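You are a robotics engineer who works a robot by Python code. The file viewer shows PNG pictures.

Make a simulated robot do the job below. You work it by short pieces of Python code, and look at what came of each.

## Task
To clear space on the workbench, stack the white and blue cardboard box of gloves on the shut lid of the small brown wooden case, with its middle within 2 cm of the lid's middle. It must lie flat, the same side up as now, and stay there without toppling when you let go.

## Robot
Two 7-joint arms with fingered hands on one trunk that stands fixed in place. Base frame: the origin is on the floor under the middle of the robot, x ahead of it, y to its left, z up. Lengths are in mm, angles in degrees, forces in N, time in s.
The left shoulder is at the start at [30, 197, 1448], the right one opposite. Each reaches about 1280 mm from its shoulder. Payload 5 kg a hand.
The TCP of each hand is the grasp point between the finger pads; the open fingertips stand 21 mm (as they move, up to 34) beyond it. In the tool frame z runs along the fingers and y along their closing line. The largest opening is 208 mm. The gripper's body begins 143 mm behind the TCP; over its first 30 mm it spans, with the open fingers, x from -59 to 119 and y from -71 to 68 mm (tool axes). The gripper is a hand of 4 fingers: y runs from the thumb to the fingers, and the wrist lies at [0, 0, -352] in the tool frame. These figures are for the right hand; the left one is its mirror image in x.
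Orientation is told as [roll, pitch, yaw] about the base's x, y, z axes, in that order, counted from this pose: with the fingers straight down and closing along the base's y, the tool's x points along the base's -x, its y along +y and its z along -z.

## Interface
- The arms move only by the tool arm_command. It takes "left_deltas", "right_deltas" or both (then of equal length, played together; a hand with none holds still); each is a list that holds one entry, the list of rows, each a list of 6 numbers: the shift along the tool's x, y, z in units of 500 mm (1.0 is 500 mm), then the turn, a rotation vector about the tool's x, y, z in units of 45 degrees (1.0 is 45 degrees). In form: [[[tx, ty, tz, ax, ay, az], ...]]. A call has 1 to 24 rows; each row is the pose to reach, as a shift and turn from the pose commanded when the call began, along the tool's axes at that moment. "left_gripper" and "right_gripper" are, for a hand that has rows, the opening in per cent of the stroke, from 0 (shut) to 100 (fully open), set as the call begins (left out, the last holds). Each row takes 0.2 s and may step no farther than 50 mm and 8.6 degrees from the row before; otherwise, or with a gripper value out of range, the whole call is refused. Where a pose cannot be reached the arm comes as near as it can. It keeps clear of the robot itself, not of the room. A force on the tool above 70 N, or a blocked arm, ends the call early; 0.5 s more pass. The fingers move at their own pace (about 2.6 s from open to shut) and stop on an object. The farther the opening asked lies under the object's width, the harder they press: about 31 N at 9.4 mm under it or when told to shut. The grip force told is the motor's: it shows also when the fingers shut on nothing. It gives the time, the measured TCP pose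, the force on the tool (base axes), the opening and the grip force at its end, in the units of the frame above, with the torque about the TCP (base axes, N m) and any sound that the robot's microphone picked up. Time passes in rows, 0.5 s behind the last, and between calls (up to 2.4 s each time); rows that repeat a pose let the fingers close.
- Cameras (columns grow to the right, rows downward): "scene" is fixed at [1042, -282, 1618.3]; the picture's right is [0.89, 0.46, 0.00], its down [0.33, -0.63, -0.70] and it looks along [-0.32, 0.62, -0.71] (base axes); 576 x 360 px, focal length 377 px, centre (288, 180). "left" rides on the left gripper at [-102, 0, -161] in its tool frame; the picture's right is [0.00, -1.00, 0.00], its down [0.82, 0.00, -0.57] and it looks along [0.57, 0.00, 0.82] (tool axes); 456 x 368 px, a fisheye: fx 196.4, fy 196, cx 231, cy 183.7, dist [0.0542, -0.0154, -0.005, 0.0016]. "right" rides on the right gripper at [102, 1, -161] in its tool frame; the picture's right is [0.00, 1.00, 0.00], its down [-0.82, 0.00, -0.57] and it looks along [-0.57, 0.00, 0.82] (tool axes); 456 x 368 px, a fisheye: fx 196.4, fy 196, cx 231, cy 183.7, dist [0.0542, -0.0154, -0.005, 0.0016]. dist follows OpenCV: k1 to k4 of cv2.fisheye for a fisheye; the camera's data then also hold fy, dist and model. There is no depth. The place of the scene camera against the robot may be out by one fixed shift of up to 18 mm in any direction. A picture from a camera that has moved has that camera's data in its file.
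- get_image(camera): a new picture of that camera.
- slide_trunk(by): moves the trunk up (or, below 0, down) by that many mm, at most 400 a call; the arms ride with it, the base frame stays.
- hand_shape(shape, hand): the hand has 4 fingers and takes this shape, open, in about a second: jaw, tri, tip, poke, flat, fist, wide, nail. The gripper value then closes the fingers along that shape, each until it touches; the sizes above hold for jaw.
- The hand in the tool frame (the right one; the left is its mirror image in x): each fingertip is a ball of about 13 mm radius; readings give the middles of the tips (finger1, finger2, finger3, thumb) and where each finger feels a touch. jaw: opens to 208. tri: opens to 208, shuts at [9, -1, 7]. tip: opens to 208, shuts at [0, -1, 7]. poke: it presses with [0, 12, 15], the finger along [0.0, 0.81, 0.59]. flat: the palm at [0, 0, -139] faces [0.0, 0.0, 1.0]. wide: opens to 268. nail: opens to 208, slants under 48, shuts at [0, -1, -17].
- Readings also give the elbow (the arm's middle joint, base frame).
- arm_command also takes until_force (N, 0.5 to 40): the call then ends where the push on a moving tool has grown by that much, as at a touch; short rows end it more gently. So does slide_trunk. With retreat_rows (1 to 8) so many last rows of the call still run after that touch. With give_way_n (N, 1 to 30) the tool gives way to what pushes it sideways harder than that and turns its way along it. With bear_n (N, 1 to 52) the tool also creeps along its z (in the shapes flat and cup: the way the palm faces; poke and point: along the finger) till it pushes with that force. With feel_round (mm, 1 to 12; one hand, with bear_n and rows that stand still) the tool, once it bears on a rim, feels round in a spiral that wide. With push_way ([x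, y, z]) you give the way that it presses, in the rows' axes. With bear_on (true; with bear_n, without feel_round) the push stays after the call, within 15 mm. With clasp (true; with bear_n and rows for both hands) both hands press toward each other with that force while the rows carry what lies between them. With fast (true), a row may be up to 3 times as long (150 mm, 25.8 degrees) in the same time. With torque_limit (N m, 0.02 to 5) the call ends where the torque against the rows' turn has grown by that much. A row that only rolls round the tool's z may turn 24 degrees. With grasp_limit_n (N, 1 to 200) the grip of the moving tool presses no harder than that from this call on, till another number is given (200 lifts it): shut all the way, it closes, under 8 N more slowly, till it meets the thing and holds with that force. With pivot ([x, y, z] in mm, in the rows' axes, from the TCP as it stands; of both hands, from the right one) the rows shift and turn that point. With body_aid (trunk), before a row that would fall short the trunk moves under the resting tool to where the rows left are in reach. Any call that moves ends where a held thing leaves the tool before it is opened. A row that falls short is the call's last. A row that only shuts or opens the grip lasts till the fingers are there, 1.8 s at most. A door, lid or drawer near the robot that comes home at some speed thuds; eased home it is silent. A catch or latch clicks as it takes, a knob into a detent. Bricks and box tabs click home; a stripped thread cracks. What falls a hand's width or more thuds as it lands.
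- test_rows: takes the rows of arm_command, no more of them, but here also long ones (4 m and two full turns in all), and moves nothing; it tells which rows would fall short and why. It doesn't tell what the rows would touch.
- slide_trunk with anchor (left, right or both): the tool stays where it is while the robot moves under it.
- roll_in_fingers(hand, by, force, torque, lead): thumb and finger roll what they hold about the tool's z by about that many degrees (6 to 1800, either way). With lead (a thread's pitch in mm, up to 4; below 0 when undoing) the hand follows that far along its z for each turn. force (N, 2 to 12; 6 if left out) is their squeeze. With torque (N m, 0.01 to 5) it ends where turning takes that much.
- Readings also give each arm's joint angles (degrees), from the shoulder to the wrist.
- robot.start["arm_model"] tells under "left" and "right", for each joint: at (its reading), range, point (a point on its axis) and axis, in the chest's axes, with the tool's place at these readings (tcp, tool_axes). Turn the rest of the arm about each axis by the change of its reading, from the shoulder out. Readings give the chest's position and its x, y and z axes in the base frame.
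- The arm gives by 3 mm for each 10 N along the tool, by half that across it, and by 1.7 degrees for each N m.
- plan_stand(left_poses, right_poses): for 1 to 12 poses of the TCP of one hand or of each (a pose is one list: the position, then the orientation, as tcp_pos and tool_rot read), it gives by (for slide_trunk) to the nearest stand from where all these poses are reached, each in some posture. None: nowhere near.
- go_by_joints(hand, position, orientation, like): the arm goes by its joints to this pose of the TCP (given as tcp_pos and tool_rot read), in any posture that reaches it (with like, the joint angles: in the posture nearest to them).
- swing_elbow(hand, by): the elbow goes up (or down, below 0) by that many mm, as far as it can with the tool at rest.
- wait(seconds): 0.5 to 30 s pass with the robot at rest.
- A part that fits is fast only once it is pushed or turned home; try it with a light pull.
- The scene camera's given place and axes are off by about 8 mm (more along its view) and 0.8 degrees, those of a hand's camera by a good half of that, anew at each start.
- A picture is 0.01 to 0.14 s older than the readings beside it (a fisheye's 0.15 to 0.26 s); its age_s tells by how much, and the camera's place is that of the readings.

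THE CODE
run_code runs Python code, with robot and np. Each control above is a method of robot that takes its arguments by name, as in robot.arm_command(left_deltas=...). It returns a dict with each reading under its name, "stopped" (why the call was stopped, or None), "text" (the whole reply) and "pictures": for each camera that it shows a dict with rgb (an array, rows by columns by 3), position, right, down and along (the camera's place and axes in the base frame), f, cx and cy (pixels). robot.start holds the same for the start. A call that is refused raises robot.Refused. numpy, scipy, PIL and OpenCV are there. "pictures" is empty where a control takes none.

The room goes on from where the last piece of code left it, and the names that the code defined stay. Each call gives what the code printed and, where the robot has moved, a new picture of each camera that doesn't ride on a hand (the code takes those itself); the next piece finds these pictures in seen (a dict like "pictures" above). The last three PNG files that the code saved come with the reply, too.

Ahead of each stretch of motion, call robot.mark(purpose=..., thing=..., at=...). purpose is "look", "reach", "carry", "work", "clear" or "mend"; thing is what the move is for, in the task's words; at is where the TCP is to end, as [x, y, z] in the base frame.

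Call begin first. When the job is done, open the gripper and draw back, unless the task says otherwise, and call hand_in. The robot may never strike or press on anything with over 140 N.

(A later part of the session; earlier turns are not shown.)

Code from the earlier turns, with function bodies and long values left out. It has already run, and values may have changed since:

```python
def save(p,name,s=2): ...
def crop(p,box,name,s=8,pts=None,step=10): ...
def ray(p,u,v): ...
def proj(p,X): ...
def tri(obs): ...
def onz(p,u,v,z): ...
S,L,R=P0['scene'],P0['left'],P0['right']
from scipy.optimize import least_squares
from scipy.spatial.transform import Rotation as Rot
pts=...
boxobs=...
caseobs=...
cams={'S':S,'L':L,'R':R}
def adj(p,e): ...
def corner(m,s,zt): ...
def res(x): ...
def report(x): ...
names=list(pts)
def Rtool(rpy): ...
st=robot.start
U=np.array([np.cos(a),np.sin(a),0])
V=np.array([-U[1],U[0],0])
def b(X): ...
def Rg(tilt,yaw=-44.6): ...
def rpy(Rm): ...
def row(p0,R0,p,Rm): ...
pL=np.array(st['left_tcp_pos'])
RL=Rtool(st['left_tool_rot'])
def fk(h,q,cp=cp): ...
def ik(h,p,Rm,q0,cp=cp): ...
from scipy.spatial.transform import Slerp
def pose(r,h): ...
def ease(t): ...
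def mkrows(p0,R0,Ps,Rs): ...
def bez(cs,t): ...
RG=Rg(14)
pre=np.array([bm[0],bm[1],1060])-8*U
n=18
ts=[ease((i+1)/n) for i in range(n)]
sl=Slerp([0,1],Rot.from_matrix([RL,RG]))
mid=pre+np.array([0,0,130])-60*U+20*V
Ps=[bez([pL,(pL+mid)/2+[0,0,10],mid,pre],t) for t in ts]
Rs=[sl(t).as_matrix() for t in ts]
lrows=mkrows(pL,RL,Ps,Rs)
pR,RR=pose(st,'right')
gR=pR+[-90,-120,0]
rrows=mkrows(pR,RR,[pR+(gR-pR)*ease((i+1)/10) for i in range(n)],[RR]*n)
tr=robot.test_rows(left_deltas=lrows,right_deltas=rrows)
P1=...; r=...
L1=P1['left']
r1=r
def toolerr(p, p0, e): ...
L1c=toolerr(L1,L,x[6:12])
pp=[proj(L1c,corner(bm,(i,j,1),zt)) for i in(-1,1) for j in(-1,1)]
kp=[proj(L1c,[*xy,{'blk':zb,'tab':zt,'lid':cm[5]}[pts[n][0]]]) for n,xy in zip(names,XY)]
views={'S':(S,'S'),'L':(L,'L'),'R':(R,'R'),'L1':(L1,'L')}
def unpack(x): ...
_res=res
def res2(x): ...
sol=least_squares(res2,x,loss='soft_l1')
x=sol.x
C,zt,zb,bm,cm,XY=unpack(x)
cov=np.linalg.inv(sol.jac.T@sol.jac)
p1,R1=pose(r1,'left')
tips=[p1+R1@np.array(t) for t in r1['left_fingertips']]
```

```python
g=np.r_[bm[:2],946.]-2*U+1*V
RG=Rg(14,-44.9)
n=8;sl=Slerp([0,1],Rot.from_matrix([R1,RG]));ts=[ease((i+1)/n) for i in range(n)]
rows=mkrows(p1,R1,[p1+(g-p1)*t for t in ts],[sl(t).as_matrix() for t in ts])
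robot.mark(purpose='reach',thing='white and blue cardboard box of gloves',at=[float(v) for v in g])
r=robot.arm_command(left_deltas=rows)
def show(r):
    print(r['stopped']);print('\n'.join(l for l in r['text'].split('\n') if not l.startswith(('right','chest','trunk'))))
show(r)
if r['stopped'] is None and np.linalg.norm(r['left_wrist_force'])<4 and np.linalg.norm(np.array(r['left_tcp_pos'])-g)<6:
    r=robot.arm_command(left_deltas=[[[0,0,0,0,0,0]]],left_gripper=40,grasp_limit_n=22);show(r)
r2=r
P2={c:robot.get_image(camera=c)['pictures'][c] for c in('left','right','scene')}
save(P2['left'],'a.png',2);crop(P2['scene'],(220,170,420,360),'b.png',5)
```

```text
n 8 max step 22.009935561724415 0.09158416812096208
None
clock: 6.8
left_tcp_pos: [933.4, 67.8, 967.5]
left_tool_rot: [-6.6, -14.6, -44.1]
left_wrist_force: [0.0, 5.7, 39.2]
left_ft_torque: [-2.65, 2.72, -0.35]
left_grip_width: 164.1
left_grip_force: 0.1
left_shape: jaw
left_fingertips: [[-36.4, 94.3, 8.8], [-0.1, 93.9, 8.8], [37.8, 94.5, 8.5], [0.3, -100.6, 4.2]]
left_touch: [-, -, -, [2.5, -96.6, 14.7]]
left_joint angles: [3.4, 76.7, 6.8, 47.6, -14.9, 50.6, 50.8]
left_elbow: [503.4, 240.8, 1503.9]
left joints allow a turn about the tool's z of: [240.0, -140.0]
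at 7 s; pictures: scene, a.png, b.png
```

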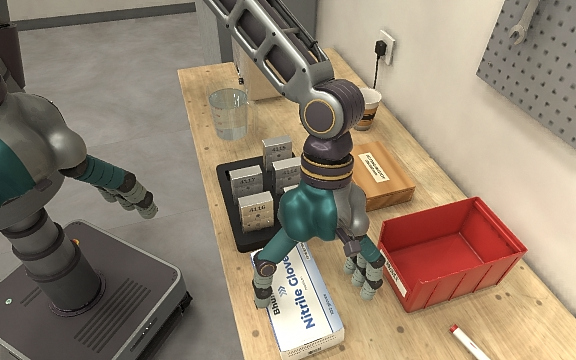

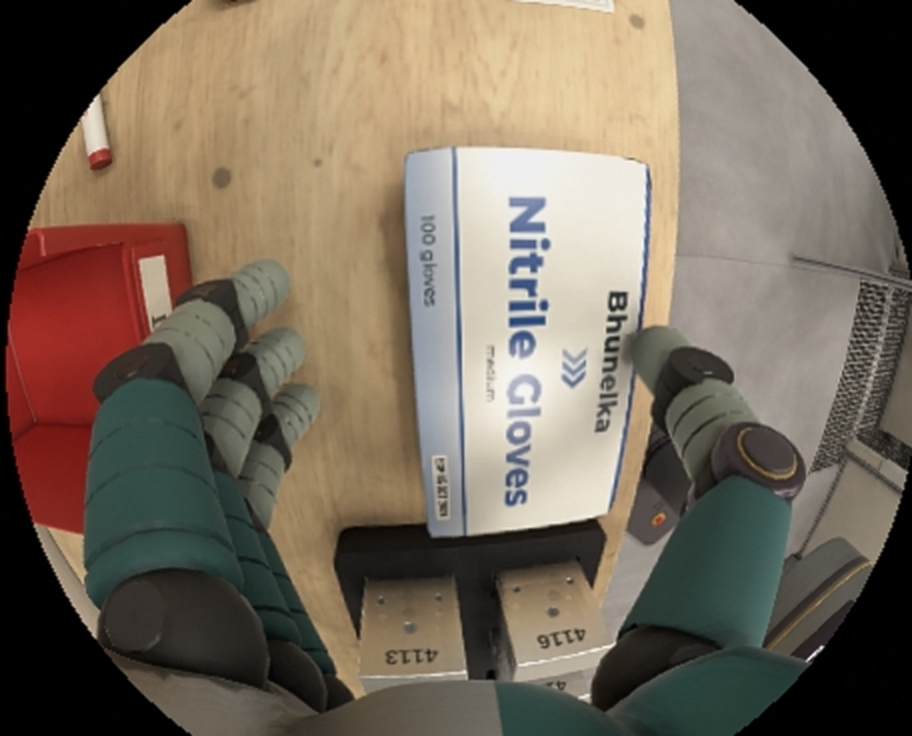

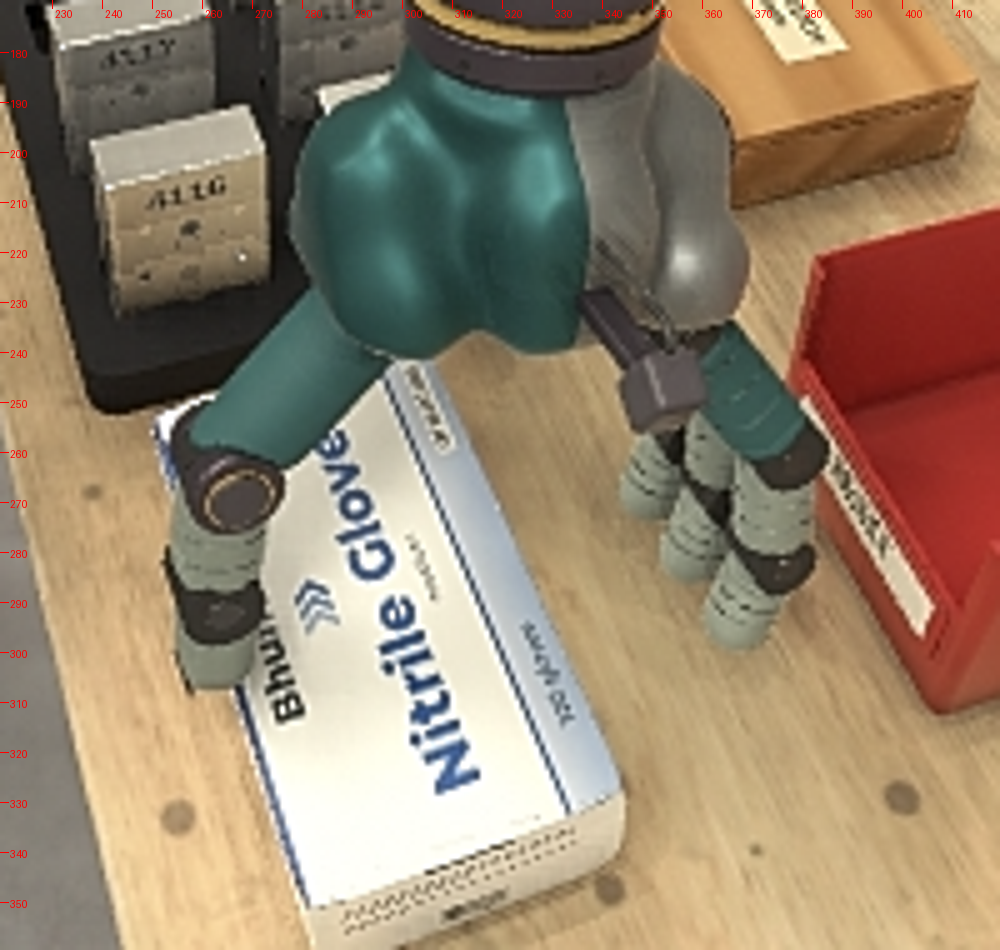

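```python
L2=P2['left'];L2c=toolerr(L2,L,x[6:12]);Sc=C['S']
sp={(-1,-1):(250.3,254),(1,1):(344.3,327.8),(1,-1):(281.5,351.3)}
lp={(-1,-1):(304.5,260.5),(-1,1):(214.5,268),(1,1):(203,76),(1,-1):(324,81)}
for k,uv in sp.items():print('S',k,b(onz(Sc,*uv,bm[5])))
for k,uv in lp.items():print('L',k,b(onz(L2c,*uv,bm[5])))
def fitbox(obs,m0,free=(0,1,2)):
    def f(y):
        m=m0.copy();m[list(free)]=y
        return np.concatenate([proj(c,corner(m,(*k,1),zt))-uv for c,d in obs for k,uv in d.items()])
    s=least_squares(f,m0[list(free)]);m=m0.copy();m[list(free)]=s.x;return m,s.fun
bS,e=fitbox([(Sc,sp)],bm);print(bS,b(np.r_[bS[:2],0]),e)
bL,e=fitbox([(L2c,lp)],bm);print(bL,b(np.r_[bL[:2],0]),e)
crop(P2['scene'],(220,230,370,360),'a.png',7,pts=[proj(Sc,corner(bS,(i,j,k),zt)) for i in(-1,1) for j in(-1,1) for k in(0,1)])
crop(L2,(160,55,370,290),'b.png',5,pts=[proj(L2c,corner(bL,(i,j,1),zt)) for i in(-1,1) for j in(-1,1)])
save(P2['right'],'c.png',2)
```

```text
S (-1, -1) [506.5 604.2 965.8]
S (1, 1) [708.4 723.6 965.8]
S (1, -1) [712.1 605.6 965.8]
L (-1, -1) [497.  607.4 965.8]
L (-1, 1) [504.9 724.9 965.8]
L (1, 1) [711.  724.2 965.8]
L (1, -1) [712.1 609.3 965.8]
[897.6  46.2 -43.6 209.1 117.  965.8] [606.6 663.1   0. ] [-1.  -1.2  0.4  0.9  0.5 -0.1]
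[900.1  48.7 -44.8 209.1 117.  965.8] [606.7 666.7   0. ] [-0.2 -2.6 -0.4  1.5 -0.9 -0.5  1.2  1.2]
at 7 s; pictures: a.png, b.png, c.png
```

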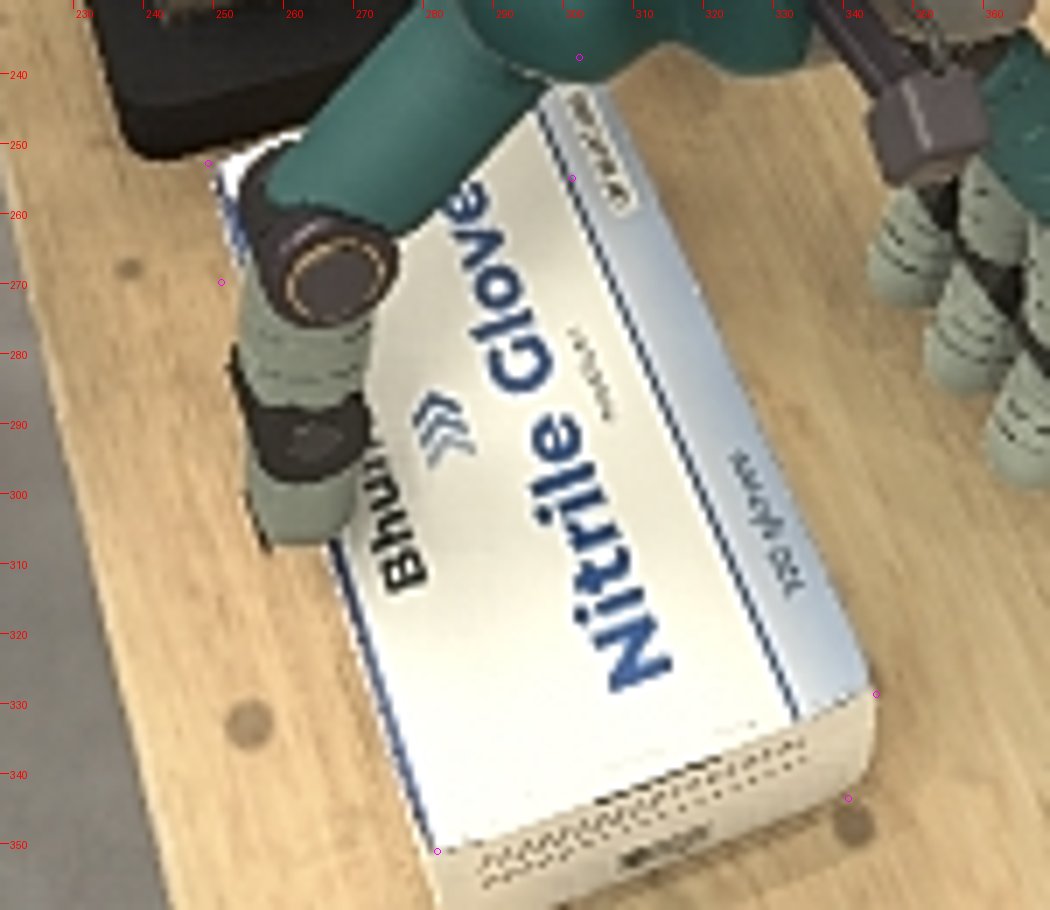

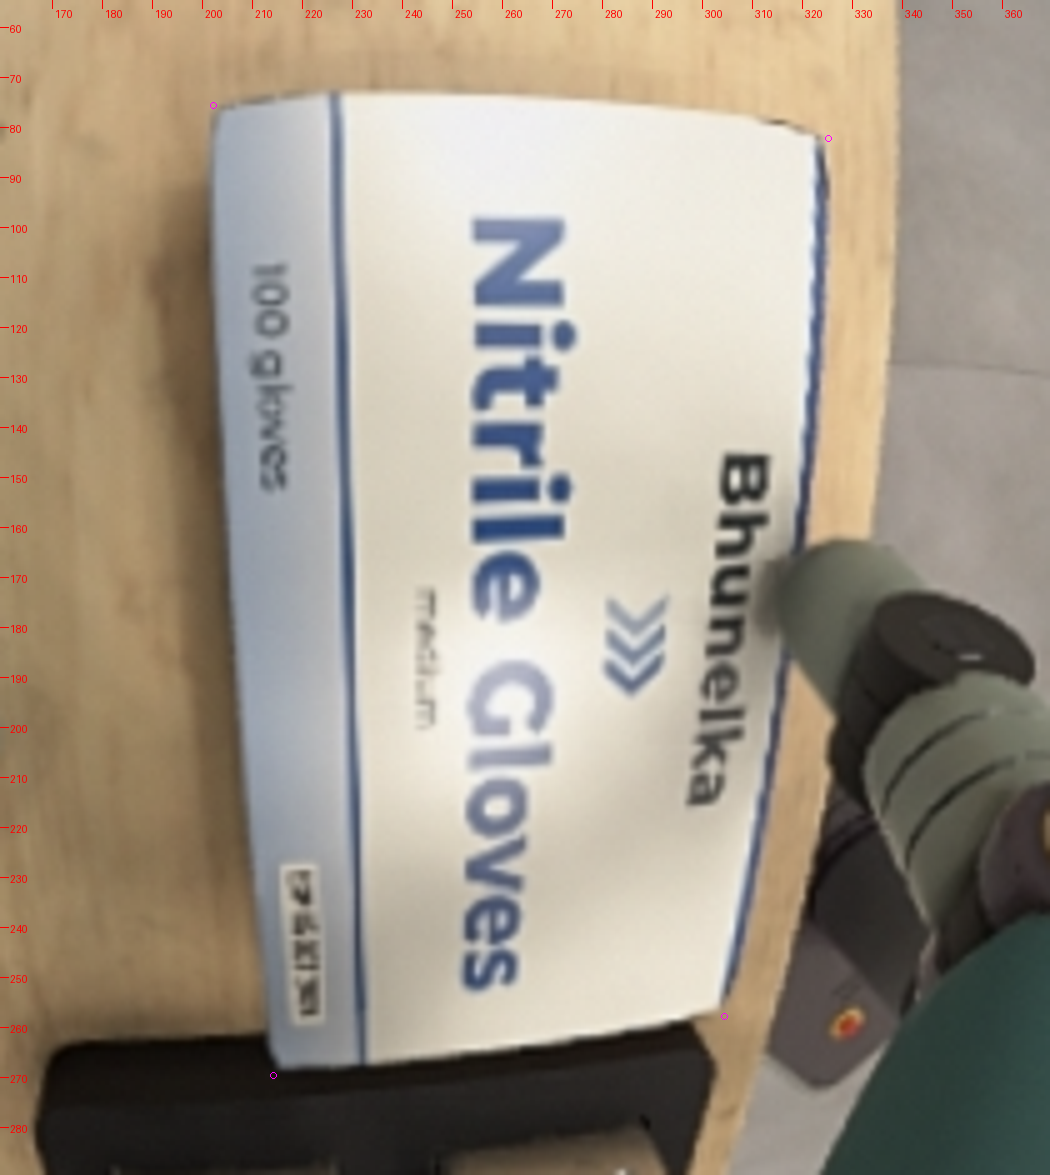

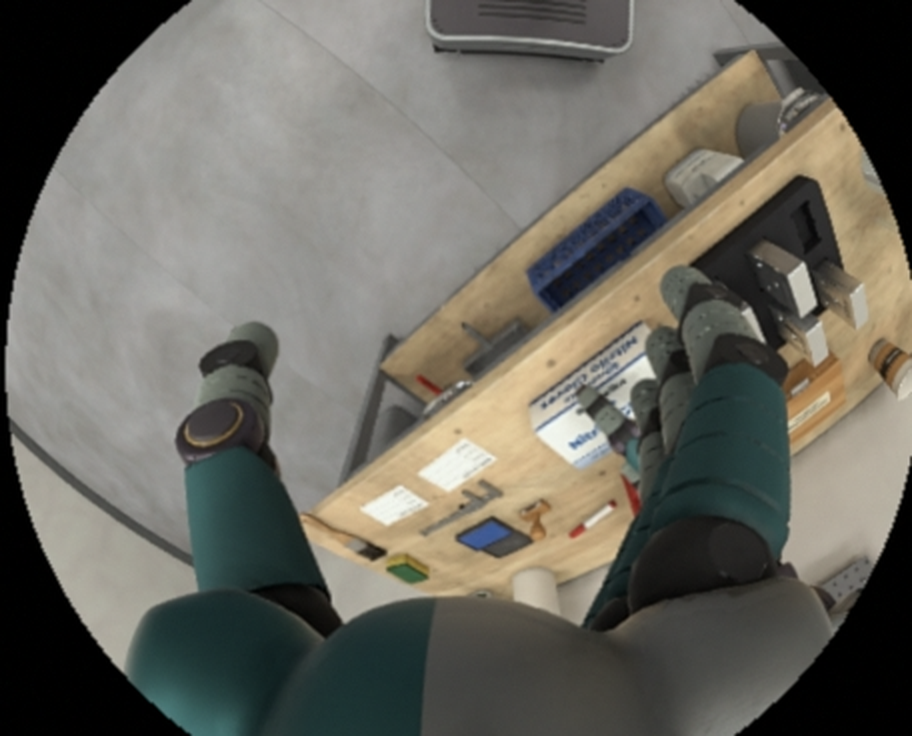

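```python
b2=(bS+bL)/2
g2=np.r_[b2[:2],946.]-2*U+1*V
RG2=Rg(14,-44.4)
up=g2+[0,0,62]
n=7;ts=[ease((i+1)/n) for i in range(n)]
Ps=[bez([g,g+[0,0,60],g+[0,0,70],up],t) for t in ts]
for p in Ps:print(b(p))
sl=Slerp([0,1],Rot.from_matrix([RG,RG2]))
rows=mkrows(g,RG,Ps,[sl(t).as_matrix() for t in ts])
robot.mark(purpose='mend',thing='white and blue cardboard box of gloves',at=[float(v) for v in up])
r=robot.arm_command(left_deltas=rows);show(r);r3=r;print(up)
P3={c:robot.get_image(camera=c)['pictures'][c] for c in('left','scene')}
L3c=toolerr(P3['left'],L,x[6:12])
crop(P3['left'],(90,40,380,290),'a.png',4,pts=[proj(L3c,corner(b2,(i,j,1),zt)) for i in(-1,1) for j in(-1,1)])
crop(P3['scene'],(210,210,390,360),'b.png',6,pts=[proj(Sc,corner(b2,(i,j,1),zt)) for i in(-1,1) for j in(-1,1)])
```

```text
[618.4 704.1 955.5]
[618.3 703.8 976. ]
[617.6 701.8 995.6]
[ 615.4  695.6 1007.1]
[ 611.4  684.4 1010.4]
[ 606.8  671.9 1009.2]
[ 604.7  665.9 1008. ]
n 7 max step 20.52528165292065 0.10641399416909086
None
clock: 9.1
left_tcp_pos: [899.3, 49.1, 1006.9]
left_tool_rot: [0.1, -14.1, -44.7]
left_wrist_force: [-0.4, 0.8, -0.2]
left_ft_torque: [0.01, 0.04, -0.01]
left_grip_width: 161.0
left_grip_force: 0.1
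left_shape: jaw
left_fingertips: [[-36.4, 94.3, 8.8], [-0.1, 93.9, 8.8], [37.8, 94.5, 8.5], [-1.2, -95.5, 6.0]]
left_joint angles: [-2.6, 66.0, 1.7, 67.8, -19.9, 38.0, 61.6]
left_elbow: [483.5, 231.9, 1602.3]
left joints allow a turn about the tool's z of: [250.0, -150.0]
[ 898.1   49.6 1008. ]
at 9 s; pictures: scene, a.png, b.png
```

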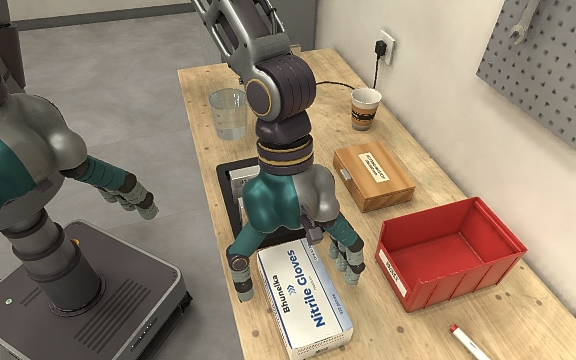

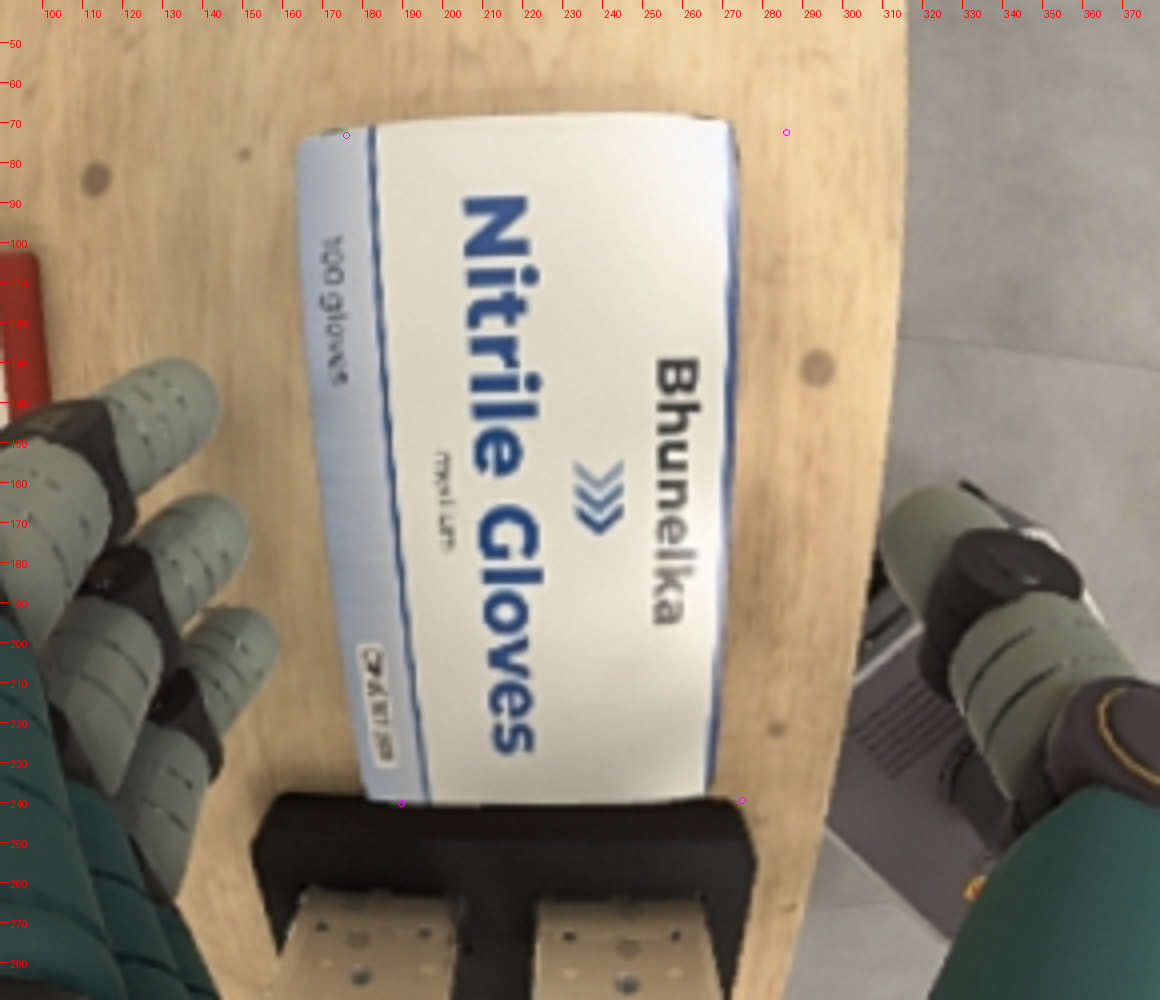

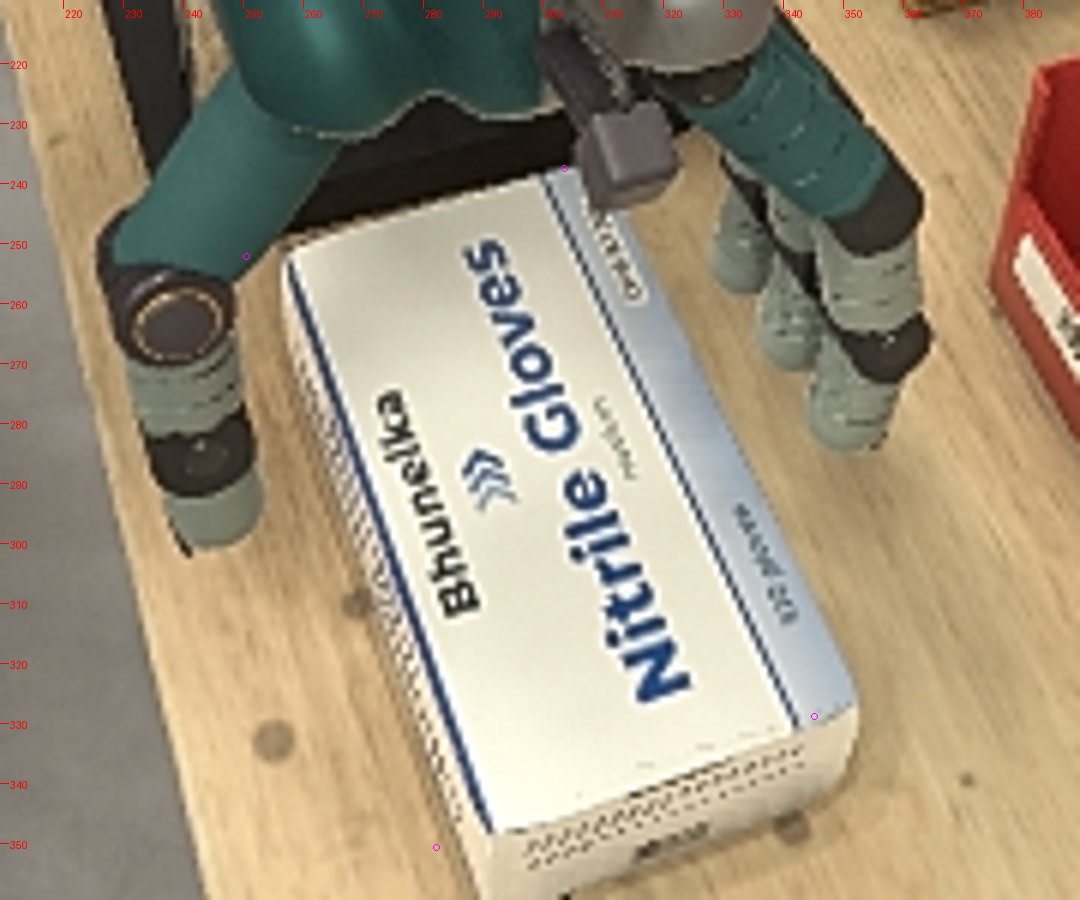

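```python
sp={(-1,-1):(256.3,251.7),(1,1):(352.5,326.2),(1,-1):(291.2,349.2)}
lp={(-1,-1):(267.6,238.5),(-1,1):(181,239.3),(1,1):(163.5,73.8),(1,-1):(273,69.7)}
bS,e=fitbox([(Sc,sp)],bm);print(bS,b(np.r_[bS[:2],0]),e)
bL,e=fitbox([(L3c,lp)],bm);print(bL,b(np.r_[bL[:2],0]),e)
b3=(bS+bL)/2
if np.linalg.norm(bS[:2]-bL[:2])<5:
    p3,R3=pose(r3,'left')
    g3=np.r_[b3[:2],946.]-2*U+1*V;RG3=Rg(14,b3[2])
    n=7;ts=[ease((i+1)/n) for i in range(n)];sl=Slerp([0,1],Rot.from_matrix([R3,RG3]))
    top=np.r_[g3[:2],p3[2]-8]
    rows=mkrows(p3,R3,[bez([p3,top,top-[0,0,15],g3],t) for t in ts],[sl(min(1,1.6*t)).as_matrix() for t in ts])
    robot.mark(purpose='reach',thing='white and blue cardboard box of gloves',at=[float(v) for v in g3])
    r=robot.arm_command(left_deltas=rows,until_force=8);show(r);print(g3)
    if r['stopped'] is None and np.linalg.norm(r['left_wrist_force'])<4 and np.linalg.norm(np.array(r['left_tcp_pos'])-g3)<6:
        r=robot.arm_command(left_deltas=[[[0,0,0,0,0,0]]],left_gripper=40,grasp_limit_n=22);show(r)
    r4=r
    P4={c:robot.get_image(camera=c)['pictures'][c] for c in('left','right','scene')}
    save(P4['left'],'a.png',2);crop(P4['scene'],(210,190,400,360),'b.png',5)
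```

```text
[908.8  56.  -43.2 209.1 117.  965.8] [607.7 678.    0. ] [-0.2 -0.1  0.4  0.1 -0.2 -0.1]
[909.2  55.4 -43.5 209.1 117.  965.8] [608.5 677.9   0. ] [-0.6  0.   0.5  0.3 -0.1  0.   0.2 -0.3]
n 7 max step 15.127685012765994 0.458110032068279
None
clock: 12.3
left_tcp_pos: [908.6, 58.1, 943.2]
left_tool_rot: [0.0, -13.6, -43.2]
left_wrist_force: [0.0, 0.2, 1.2]
left_ft_torque: [0.01, -0.03, -0.03]
left_grip_width: 163.0
left_grip_force: 0.0
left_shape: jaw
left_fingertips: [[-36.4, 94.3, 8.8], [-0.1, 93.9, 8.8], [37.8, 94.5, 8.5], [0.0, -97.1, 5.4]]
left_joint angles: [-1.2, 72.1, 0.8, 62.9, -19.4, 36.5, 61.1]
left_elbow: [499.1, 222.1, 1552.7]
left joints allow a turn about the tool's z of: [250.0, -150.0]
[908.3  57.8 946. ]
None
clock: 14.1
left_tcp_pos: [908.8, 58.1, 943.2]
left_tool_rot: [0.0, -13.7, -43.2]
left_wrist_force: [1.2, 0.5, 0.8]
left_mean force: [0.18, 0.05, -0.11]
left_ft_torque: [0.0, 0.03, 0.0]
left_grip_width: 113.9
left_grip_force: 22.1
left_shape: jaw
left_fingertips: [[-37.5, 66.4, 8.2], [0.4, 65.9, 8.1], [37.1, 65.8, 8.0], [0.2, -77.1, 5.8]]
left_touch: [[-37.1, 54.8, 8.5], [-0.2, 53.4, 7.8], [37.1, 54.7, 8.3], [-0.1, -65.5, 6.0]]
left_joint angles: [-1.1, 72.1, 0.8, 62.9, -19.4, 36.4, 61.0]
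left_elbow: [499.1, 222.1, 1552.7]
left joints allow a turn about the tool's z of: [250.0, -150.0]
at 14 s; pictures: scene, a.png, b.png
```

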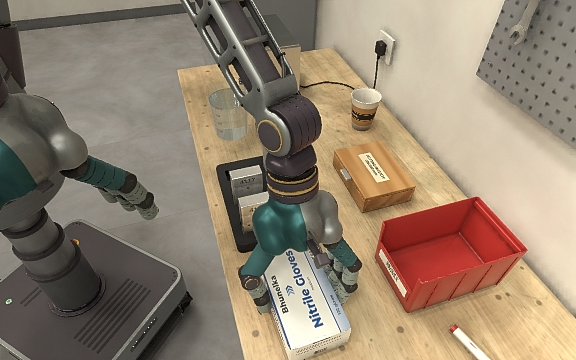

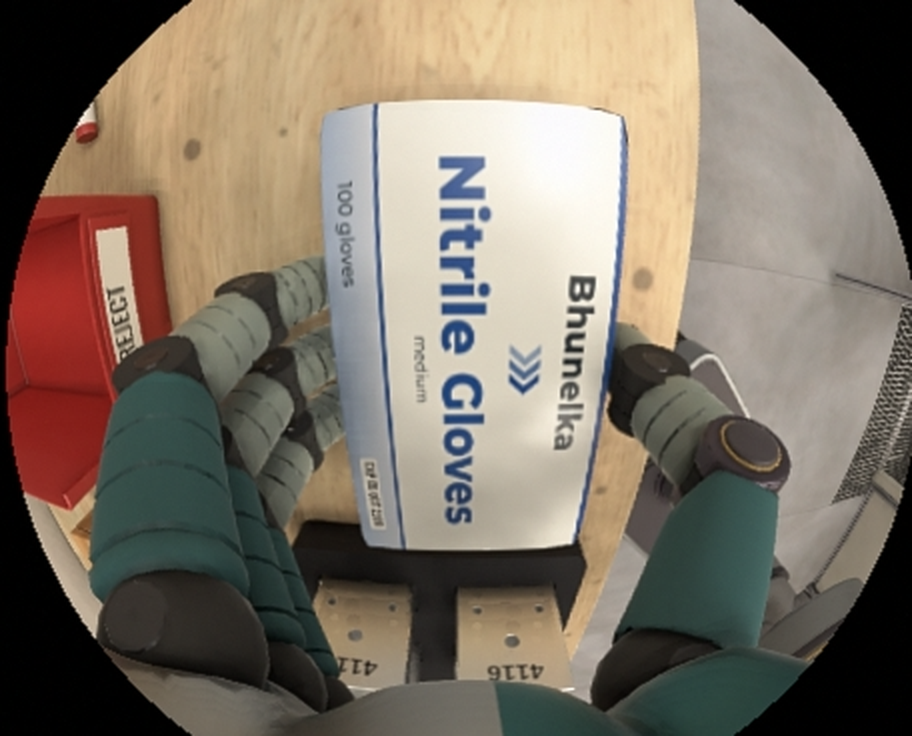

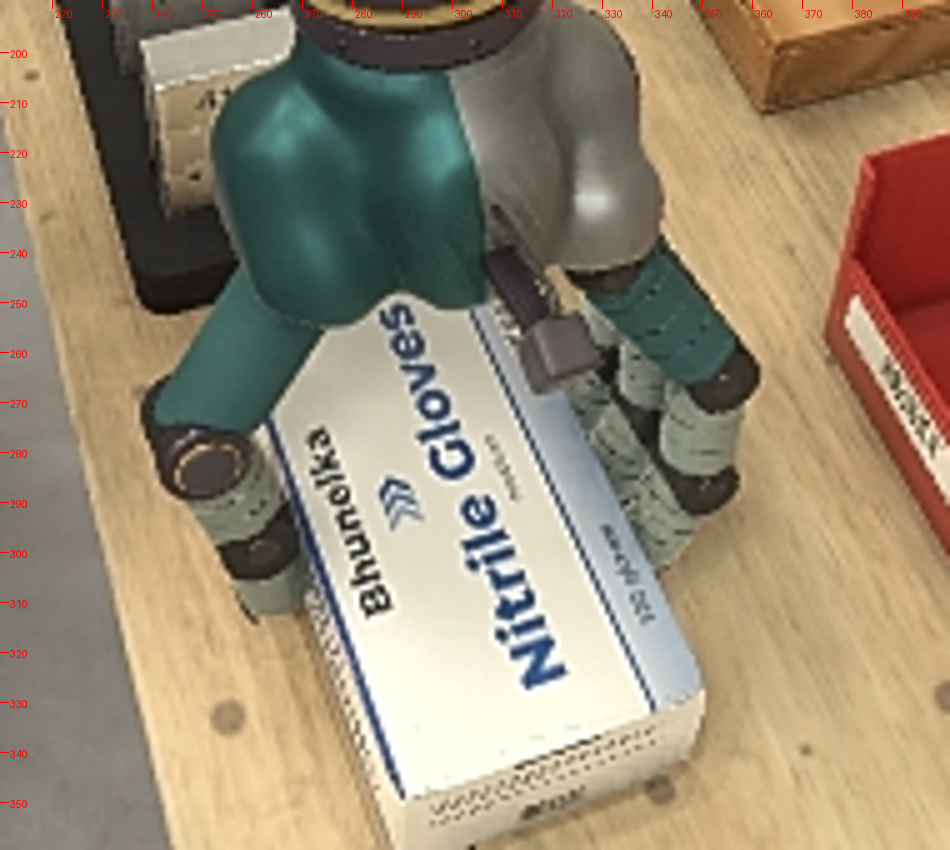

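```python
L4c=toolerr(P4['left'],L,x[6:12]);p4,R4=pose(r4,'left')
sp={(1,1):(350.3,327.3),(1,-1):(290,350)}
lp={(-1,-1):(287.5,271.5),(-1,1):(182.5,273),(1,1):(161,56),(1,-1):(312.5,56.5)}
bS,e=fitbox([(Sc,sp)],b3);print(bS,b(np.r_[bS[:2],0]),e)
bL,e=fitbox([(L4c,lp)],b3);print(bL,b(np.r_[bL[:2],0]),e)
b4=(bS+bL)/2
off=np.r_[b4[:2],zt]-p4;print('bottom centre rel TCP',b(off))
dyaw=cm[2]-b4[2];Rz=Rot.from_euler('z',dyaw,degrees=True).as_matrix()
Rp=Rz@R4;place=np.r_[cm[:2],cm[5]]-Rz@off
hov=place+[0,0,35];print(dyaw,place,hov)
n=22;ts=[ease((i+1)/n) for i in range(n)]
cs=[p4,p4+[0,0,130],p4+[0,0,230],hov+[0,0,135]+20*U-40*V,hov+[0,0,95],hov]
Ps=[bez(cs,t) for t in ts];sl=Slerp([0,1],Rot.from_matrix([R4,Rp]))
def gap(a,c): return np.linalg.norm(np.maximum(0,np.maximum(np.array(a[0])-c[1],np.array(c[0])-a[1])))
obst={'blocks':([205,600,900],[425,790,1017]),'tray':([170,570,900],[460,815,930]),'bin':([540,870,900],[705,1120,1020]),'cup':([45,1020,900],[145,1125,1030])}
for p in Ps:
    c=b(p+off);bx=(c+[-106,-60,0],c+[106,60,66]);t=b(p);fg=(t+[-70,-110,-32],t+[55,110,100])
    print(t,{k:round(min(gap(o,bx),gap(o,fg))) for k,o in obst.items()})
rows=mkrows(p4,R4,Ps,[sl(t).as_matrix() for t in ts])
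print(robot.test_rows(left_deltas=rows)['text'])
```

```text
[906.   52.6 -42.7 209.1 117.  965.8] [608.2 673.6   0. ] [ 0.7 -0.4 -0.7  0.3]
[907.6  53.7 -43.3 209.1 117.  965.8] [608.5 675.5   0. ] [ 0.8  0.4 -0.2 -0.2 -1.6 -0.5  1.2  0.5]
bottom centre rel TCP [  2.1  -4.9 -42.2]
-1.798477918306574 [926.7 462.  998. ] [ 926.7  462.  1033. ]
[606.3 679.5 947.1] {'blocks': 77, 'tray': 42, 'bin': 81, 'cup': 454}
[606.3 679.5 958.2] {'blocks': 77, 'tray': 42, 'bin': 80, 'cup': 454}
[606.  679.8 975.3] {'blocks': 77, 'tray': 42, 'bin': 80, 'cup': 454}
[604.8 681.  997.1] {'blocks': 76, 'tray': 48, 'bin': 79, 'cup': 452}
[ 601.6  684.3 1022. ] {'blocks': 73, 'tray': 62, 'bin': 76, 'cup': 448}
[ 594.8  691.5 1048.1] {'blocks': 66, 'tray': 82, 'bin': 69, 'cup': 438}
[ 582.8  704.1 1073.5] {'blocks': 56, 'tray': 103, 'bin': 60, 'cup': 422}
[ 564.6  723.3 1096.4] {'blocks': 52, 'tray': 124, 'bin': 58, 'cup': 398}
[ 540.   749.4 1115.3] {'blocks': 57, 'tray': 143, 'bin': 64, 'cup': 365}
[ 510.2  781.4 1129.2] {'blocks': 70, 'tray': 157, 'bin': 75, 'cup': 324}
[ 477.1  817.  1137.3] {'blocks': 78, 'tray': 165, 'bin': 75, 'cup': 280}
[ 443.6  853.7 1139.6] {'blocks': 80, 'tray': 167, 'bin': 77, 'cup': 234}
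[ 412.5  888.2 1136.4] {'blocks': 84, 'tray': 164, 'bin': 77, 'cup': 192}
[ 386.   918.1 1128.4] {'blocks': 81, 'tray': 161, 'bin': 81, 'cup': 155}
[ 365.6  941.8 1116.6] {'blocks': 79, 'tray': 156, 'bin': 86, 'cup': 127}
[ 351.4  958.7 1102.2] {'blocks': 79, 'tray': 144, 'bin': 90, 'cup': 107}
[ 342.7  969.5 1086.3] {'blocks': 79, 'tray': 132, 'bin': 92, 'cup': 95}
[ 338.2  975.6 1070.3] {'blocks': 79, 'tray': 120, 'bin': 94, 'cup': 89}
[ 336.2  978.4 1055.7] {'blocks': 79, 'tray': 108, 'bin': 96, 'cup': 87}
[ 335.6  979.4 1043.8] {'blocks': 79, 'tray': 98, 'bin': 96, 'cup': 87}
[ 335.5  979.6 1035.8] {'blocks': 80, 'tray': 92, 'bin': 96, 'cup': 87}
[ 335.5  979.6 1033. ] {'blocks': 80, 'tray': 90, 'bin': 96, 'cup': 87}
n 22 max step 49.6910721328841 0.12228568866021496
every row is in reach
left fingertips at the last pose, as now bent (base frame): [[999.0, 483.0, 1034.0], [973.0, 508.0, 1025.0], [948.0, 533.0, 1016.0], [872.0, 407.0, 1027.0]]
at 14 s; pictures: scene
```

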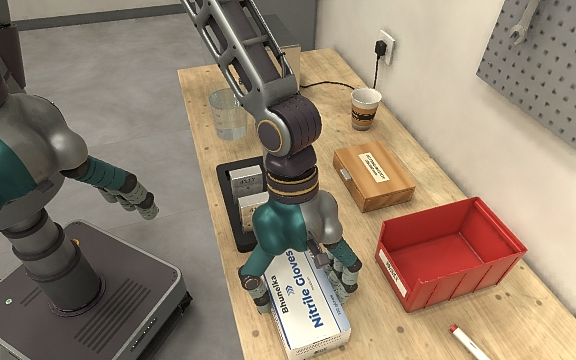

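```python
n=24;ts=[ease((i+1)/n) for i in range(n)]
rows=mkrows(p4,R4,[bez(cs,t) for t in ts],[sl(t).as_matrix() for t in ts])
robot.mark(purpose='carry',thing='white and blue cardboard box of gloves',at=[float(v) for v in place])
r=robot.arm_command(left_deltas=rows);show(r);r5=r
P5={c:robot.get_image(camera=c)['pictures'][c] for c in('left','right','scene')}
save(P5['left'],'a.png',3);crop(P5['scene'],(300,80,450,230),'b.png',7);crop(P5['right'],(350,130,456,250),'c.png',8)
```

```text
n 24 max step 45.625869106896204 0.11214467343607373
None
clock: 20.0
left_tcp_pos: [924.5, 460.9, 1031.9]
left_tool_rot: [-0.3, -13.8, -44.7]
left_wrist_force: [-0.9, -0.6, -4.6]
left_ft_torque: [0.05, -0.05, 0.05]
left_grip_width: 113.6
left_grip_force: 22.1
left_shape: jaw
left_fingertips: [[-37.2, 64.9, 7.9], [0.1, 65.3, 8.0], [37.6, 65.1, 8.0], [0.2, -77.1, 5.8]]
left_touch: [[-36.3, 54.9, 7.9], [-0.4, 54.6, 8.1], [36.2, 54.9, 8.0], [-0.1, -65.8, 6.6]]
left_joint angles: [23.8, 67.3, 7.2, 40.9, -14.2, 59.7, 27.5]
left_elbow: [450.9, 415.8, 1522.4]
left joints allow a turn about the tool's z of: [210.0, -160.0]
at 20 s; pictures: scene, a.png, b.png, c.png
```

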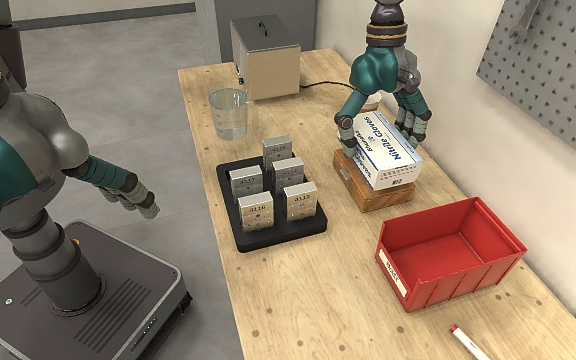

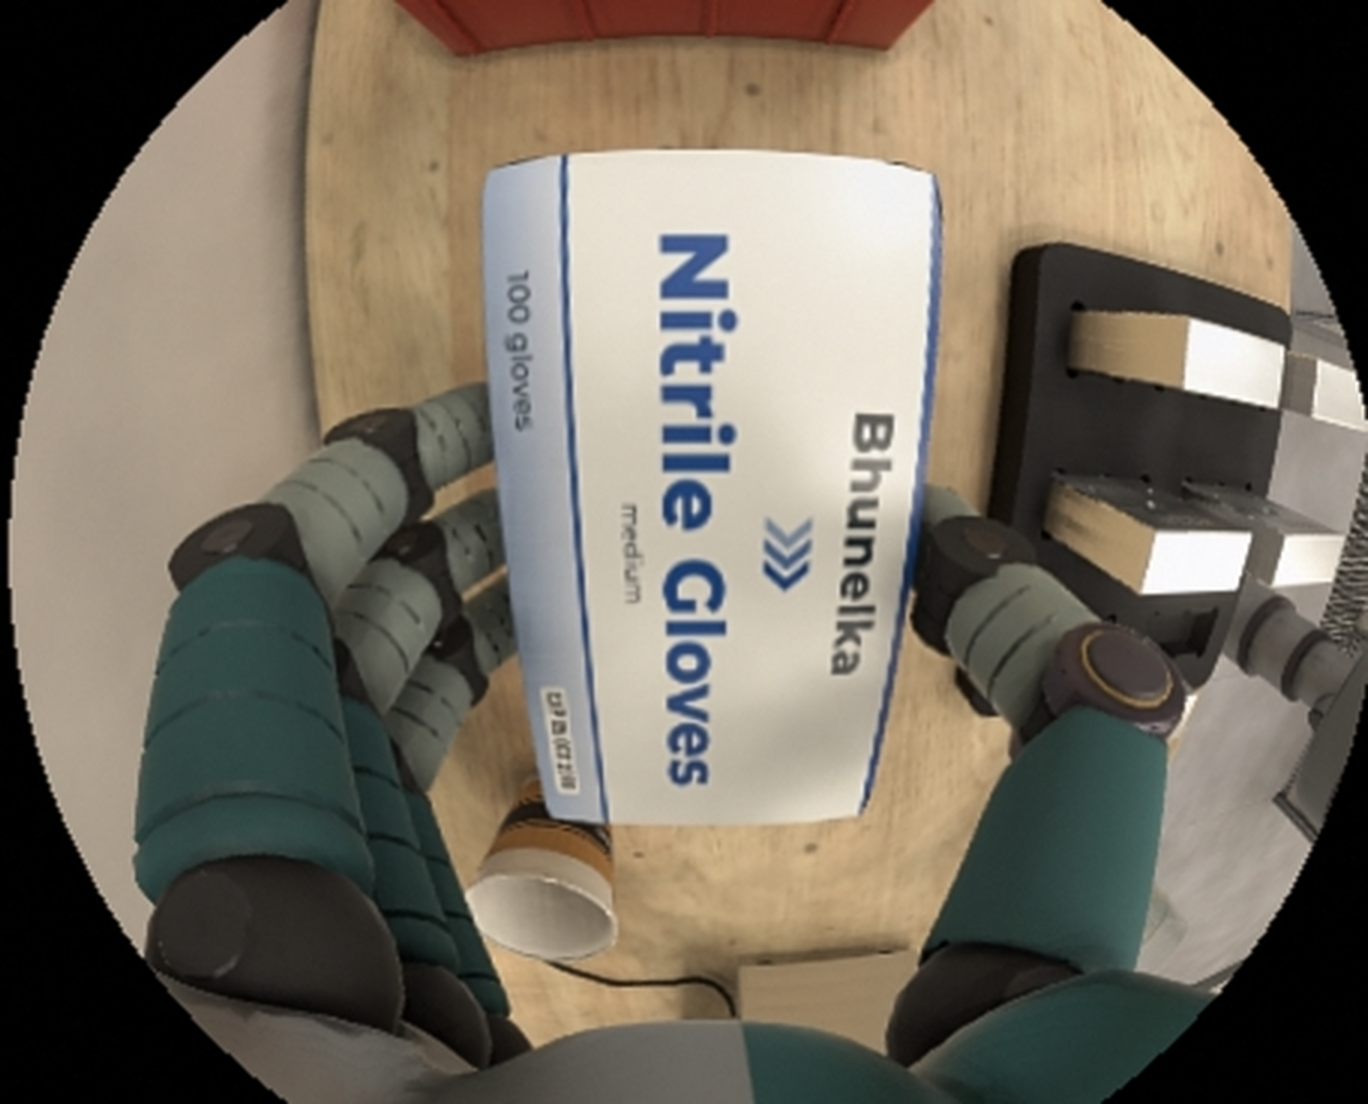

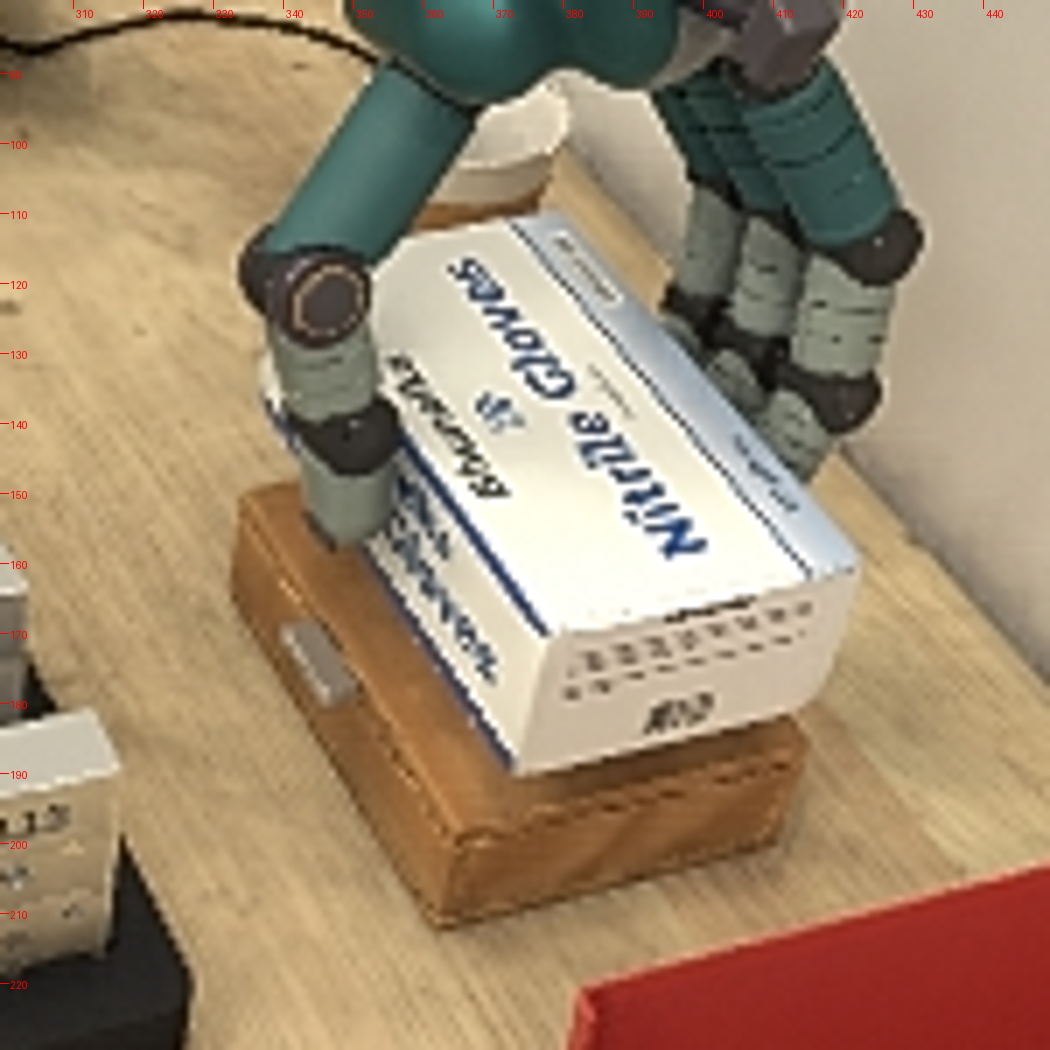

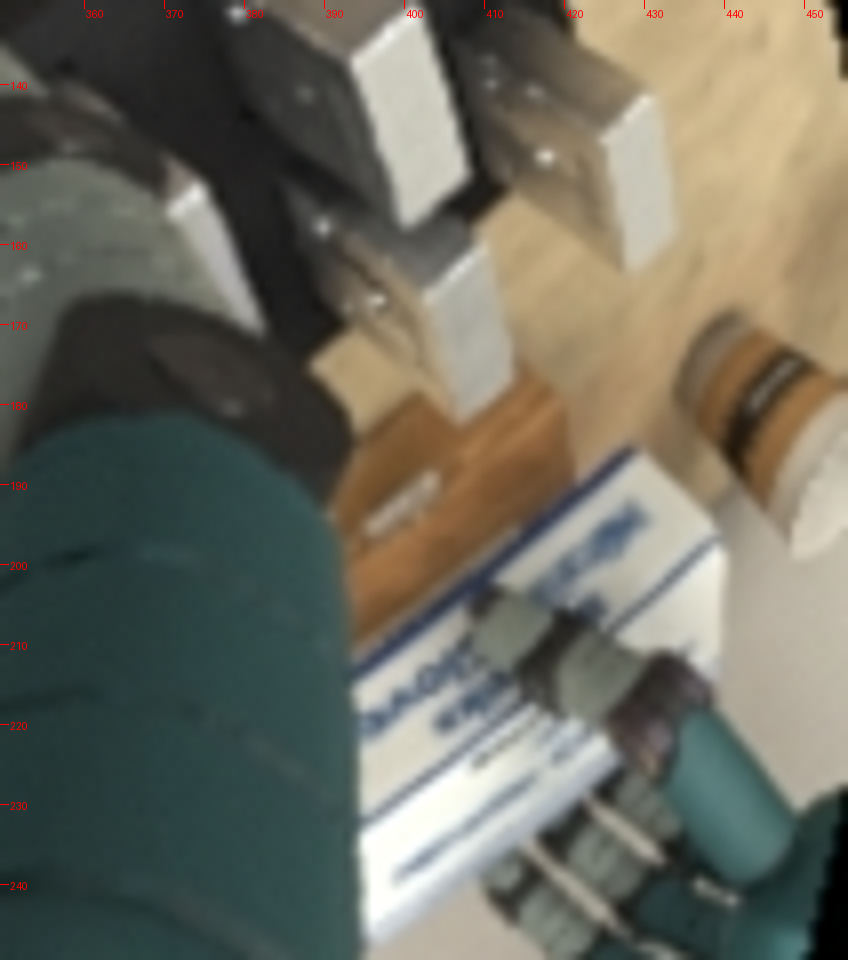

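```python
p5,R5=pose(r5,'left');H=bm[5]-zt
ctr=p5+R5@R4.T@off;print('bottom centre by hand',b(ctr),'lid',b(np.r_[cm[:2],cm[5]]))
def bc(m,s):
    c=corner(np.r_[m[:3],bm[3:5],m[3]+H],s,m[3]);return c
so={(-1,1,1):(379.5,109.3),(1,1,1):(422.7,160),(1,-1,1):(378,170.5),(1,-1,0):(373.3,190.5),(1,1,0):(416.5,179.5)}
m0=np.r_[ctr[:2],cm[2],ctr[2]]
for k,uv in so.items():print(k,proj(Sc,bc(m0,k))-uv)
s=least_squares(lambda m:np.concatenate([proj(Sc,bc(np.r_[m,ctr[2]],k))-uv for k,uv in so.items()]),m0[:3]);print(s.x,b(np.r_[s.x[:2],0]),s.fun)
R5c=toolerr(P5['right'],R,x[12:18]);L5c=toolerr(P5['left'],L,x[6:12])
allc=[(i,j,k) for i in(-1,1) for j in(-1,1) for k in(0,1)]
crop(P5['scene'],(300,80,450,230),'a.png',7,pts=[proj(Sc,bc(m0,k)) for k in allc]+[proj(Sc,corner(cm,k,zt)) for k in allc])
crop(P5['right'],(350,130,456,250),'b.png',8,pts=[proj(R5c,bc(m0,k)) for k in allc]+[proj(R5c,corner(cm,k,zt)) for k in allc])
crop(P5['left'],(260,60,456,260),'c.png',5,pts=[proj(L5c,[*xy,{'blk':zb,'tab':zt,'lid':cm[5]}[pts[n][0]]]) for n,xy in zip(names,XY)])
```

```text
bottom centre by hand [336.7 972.1 989.7] lid [337.4 974.6 955.8]
(-1, 1, 1) [-0.1 -0.3]
(1, 1, 1) [ 0.6 -0.7]
(1, -1, 1) [-0.9 -0.5]
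(1, -1, 0) [-1.1 -0.1]
(1, 1, 0) [-0.4  0.1]
[923.1 455.  -44.4] [337.8 972.1   0. ] [-0.2 -0.1  1.  -0.6 -0.3 -0.1 -0.6  0.3  0.1  0.2]
at 20 s; pictures: a.png, b.png, c.png
```

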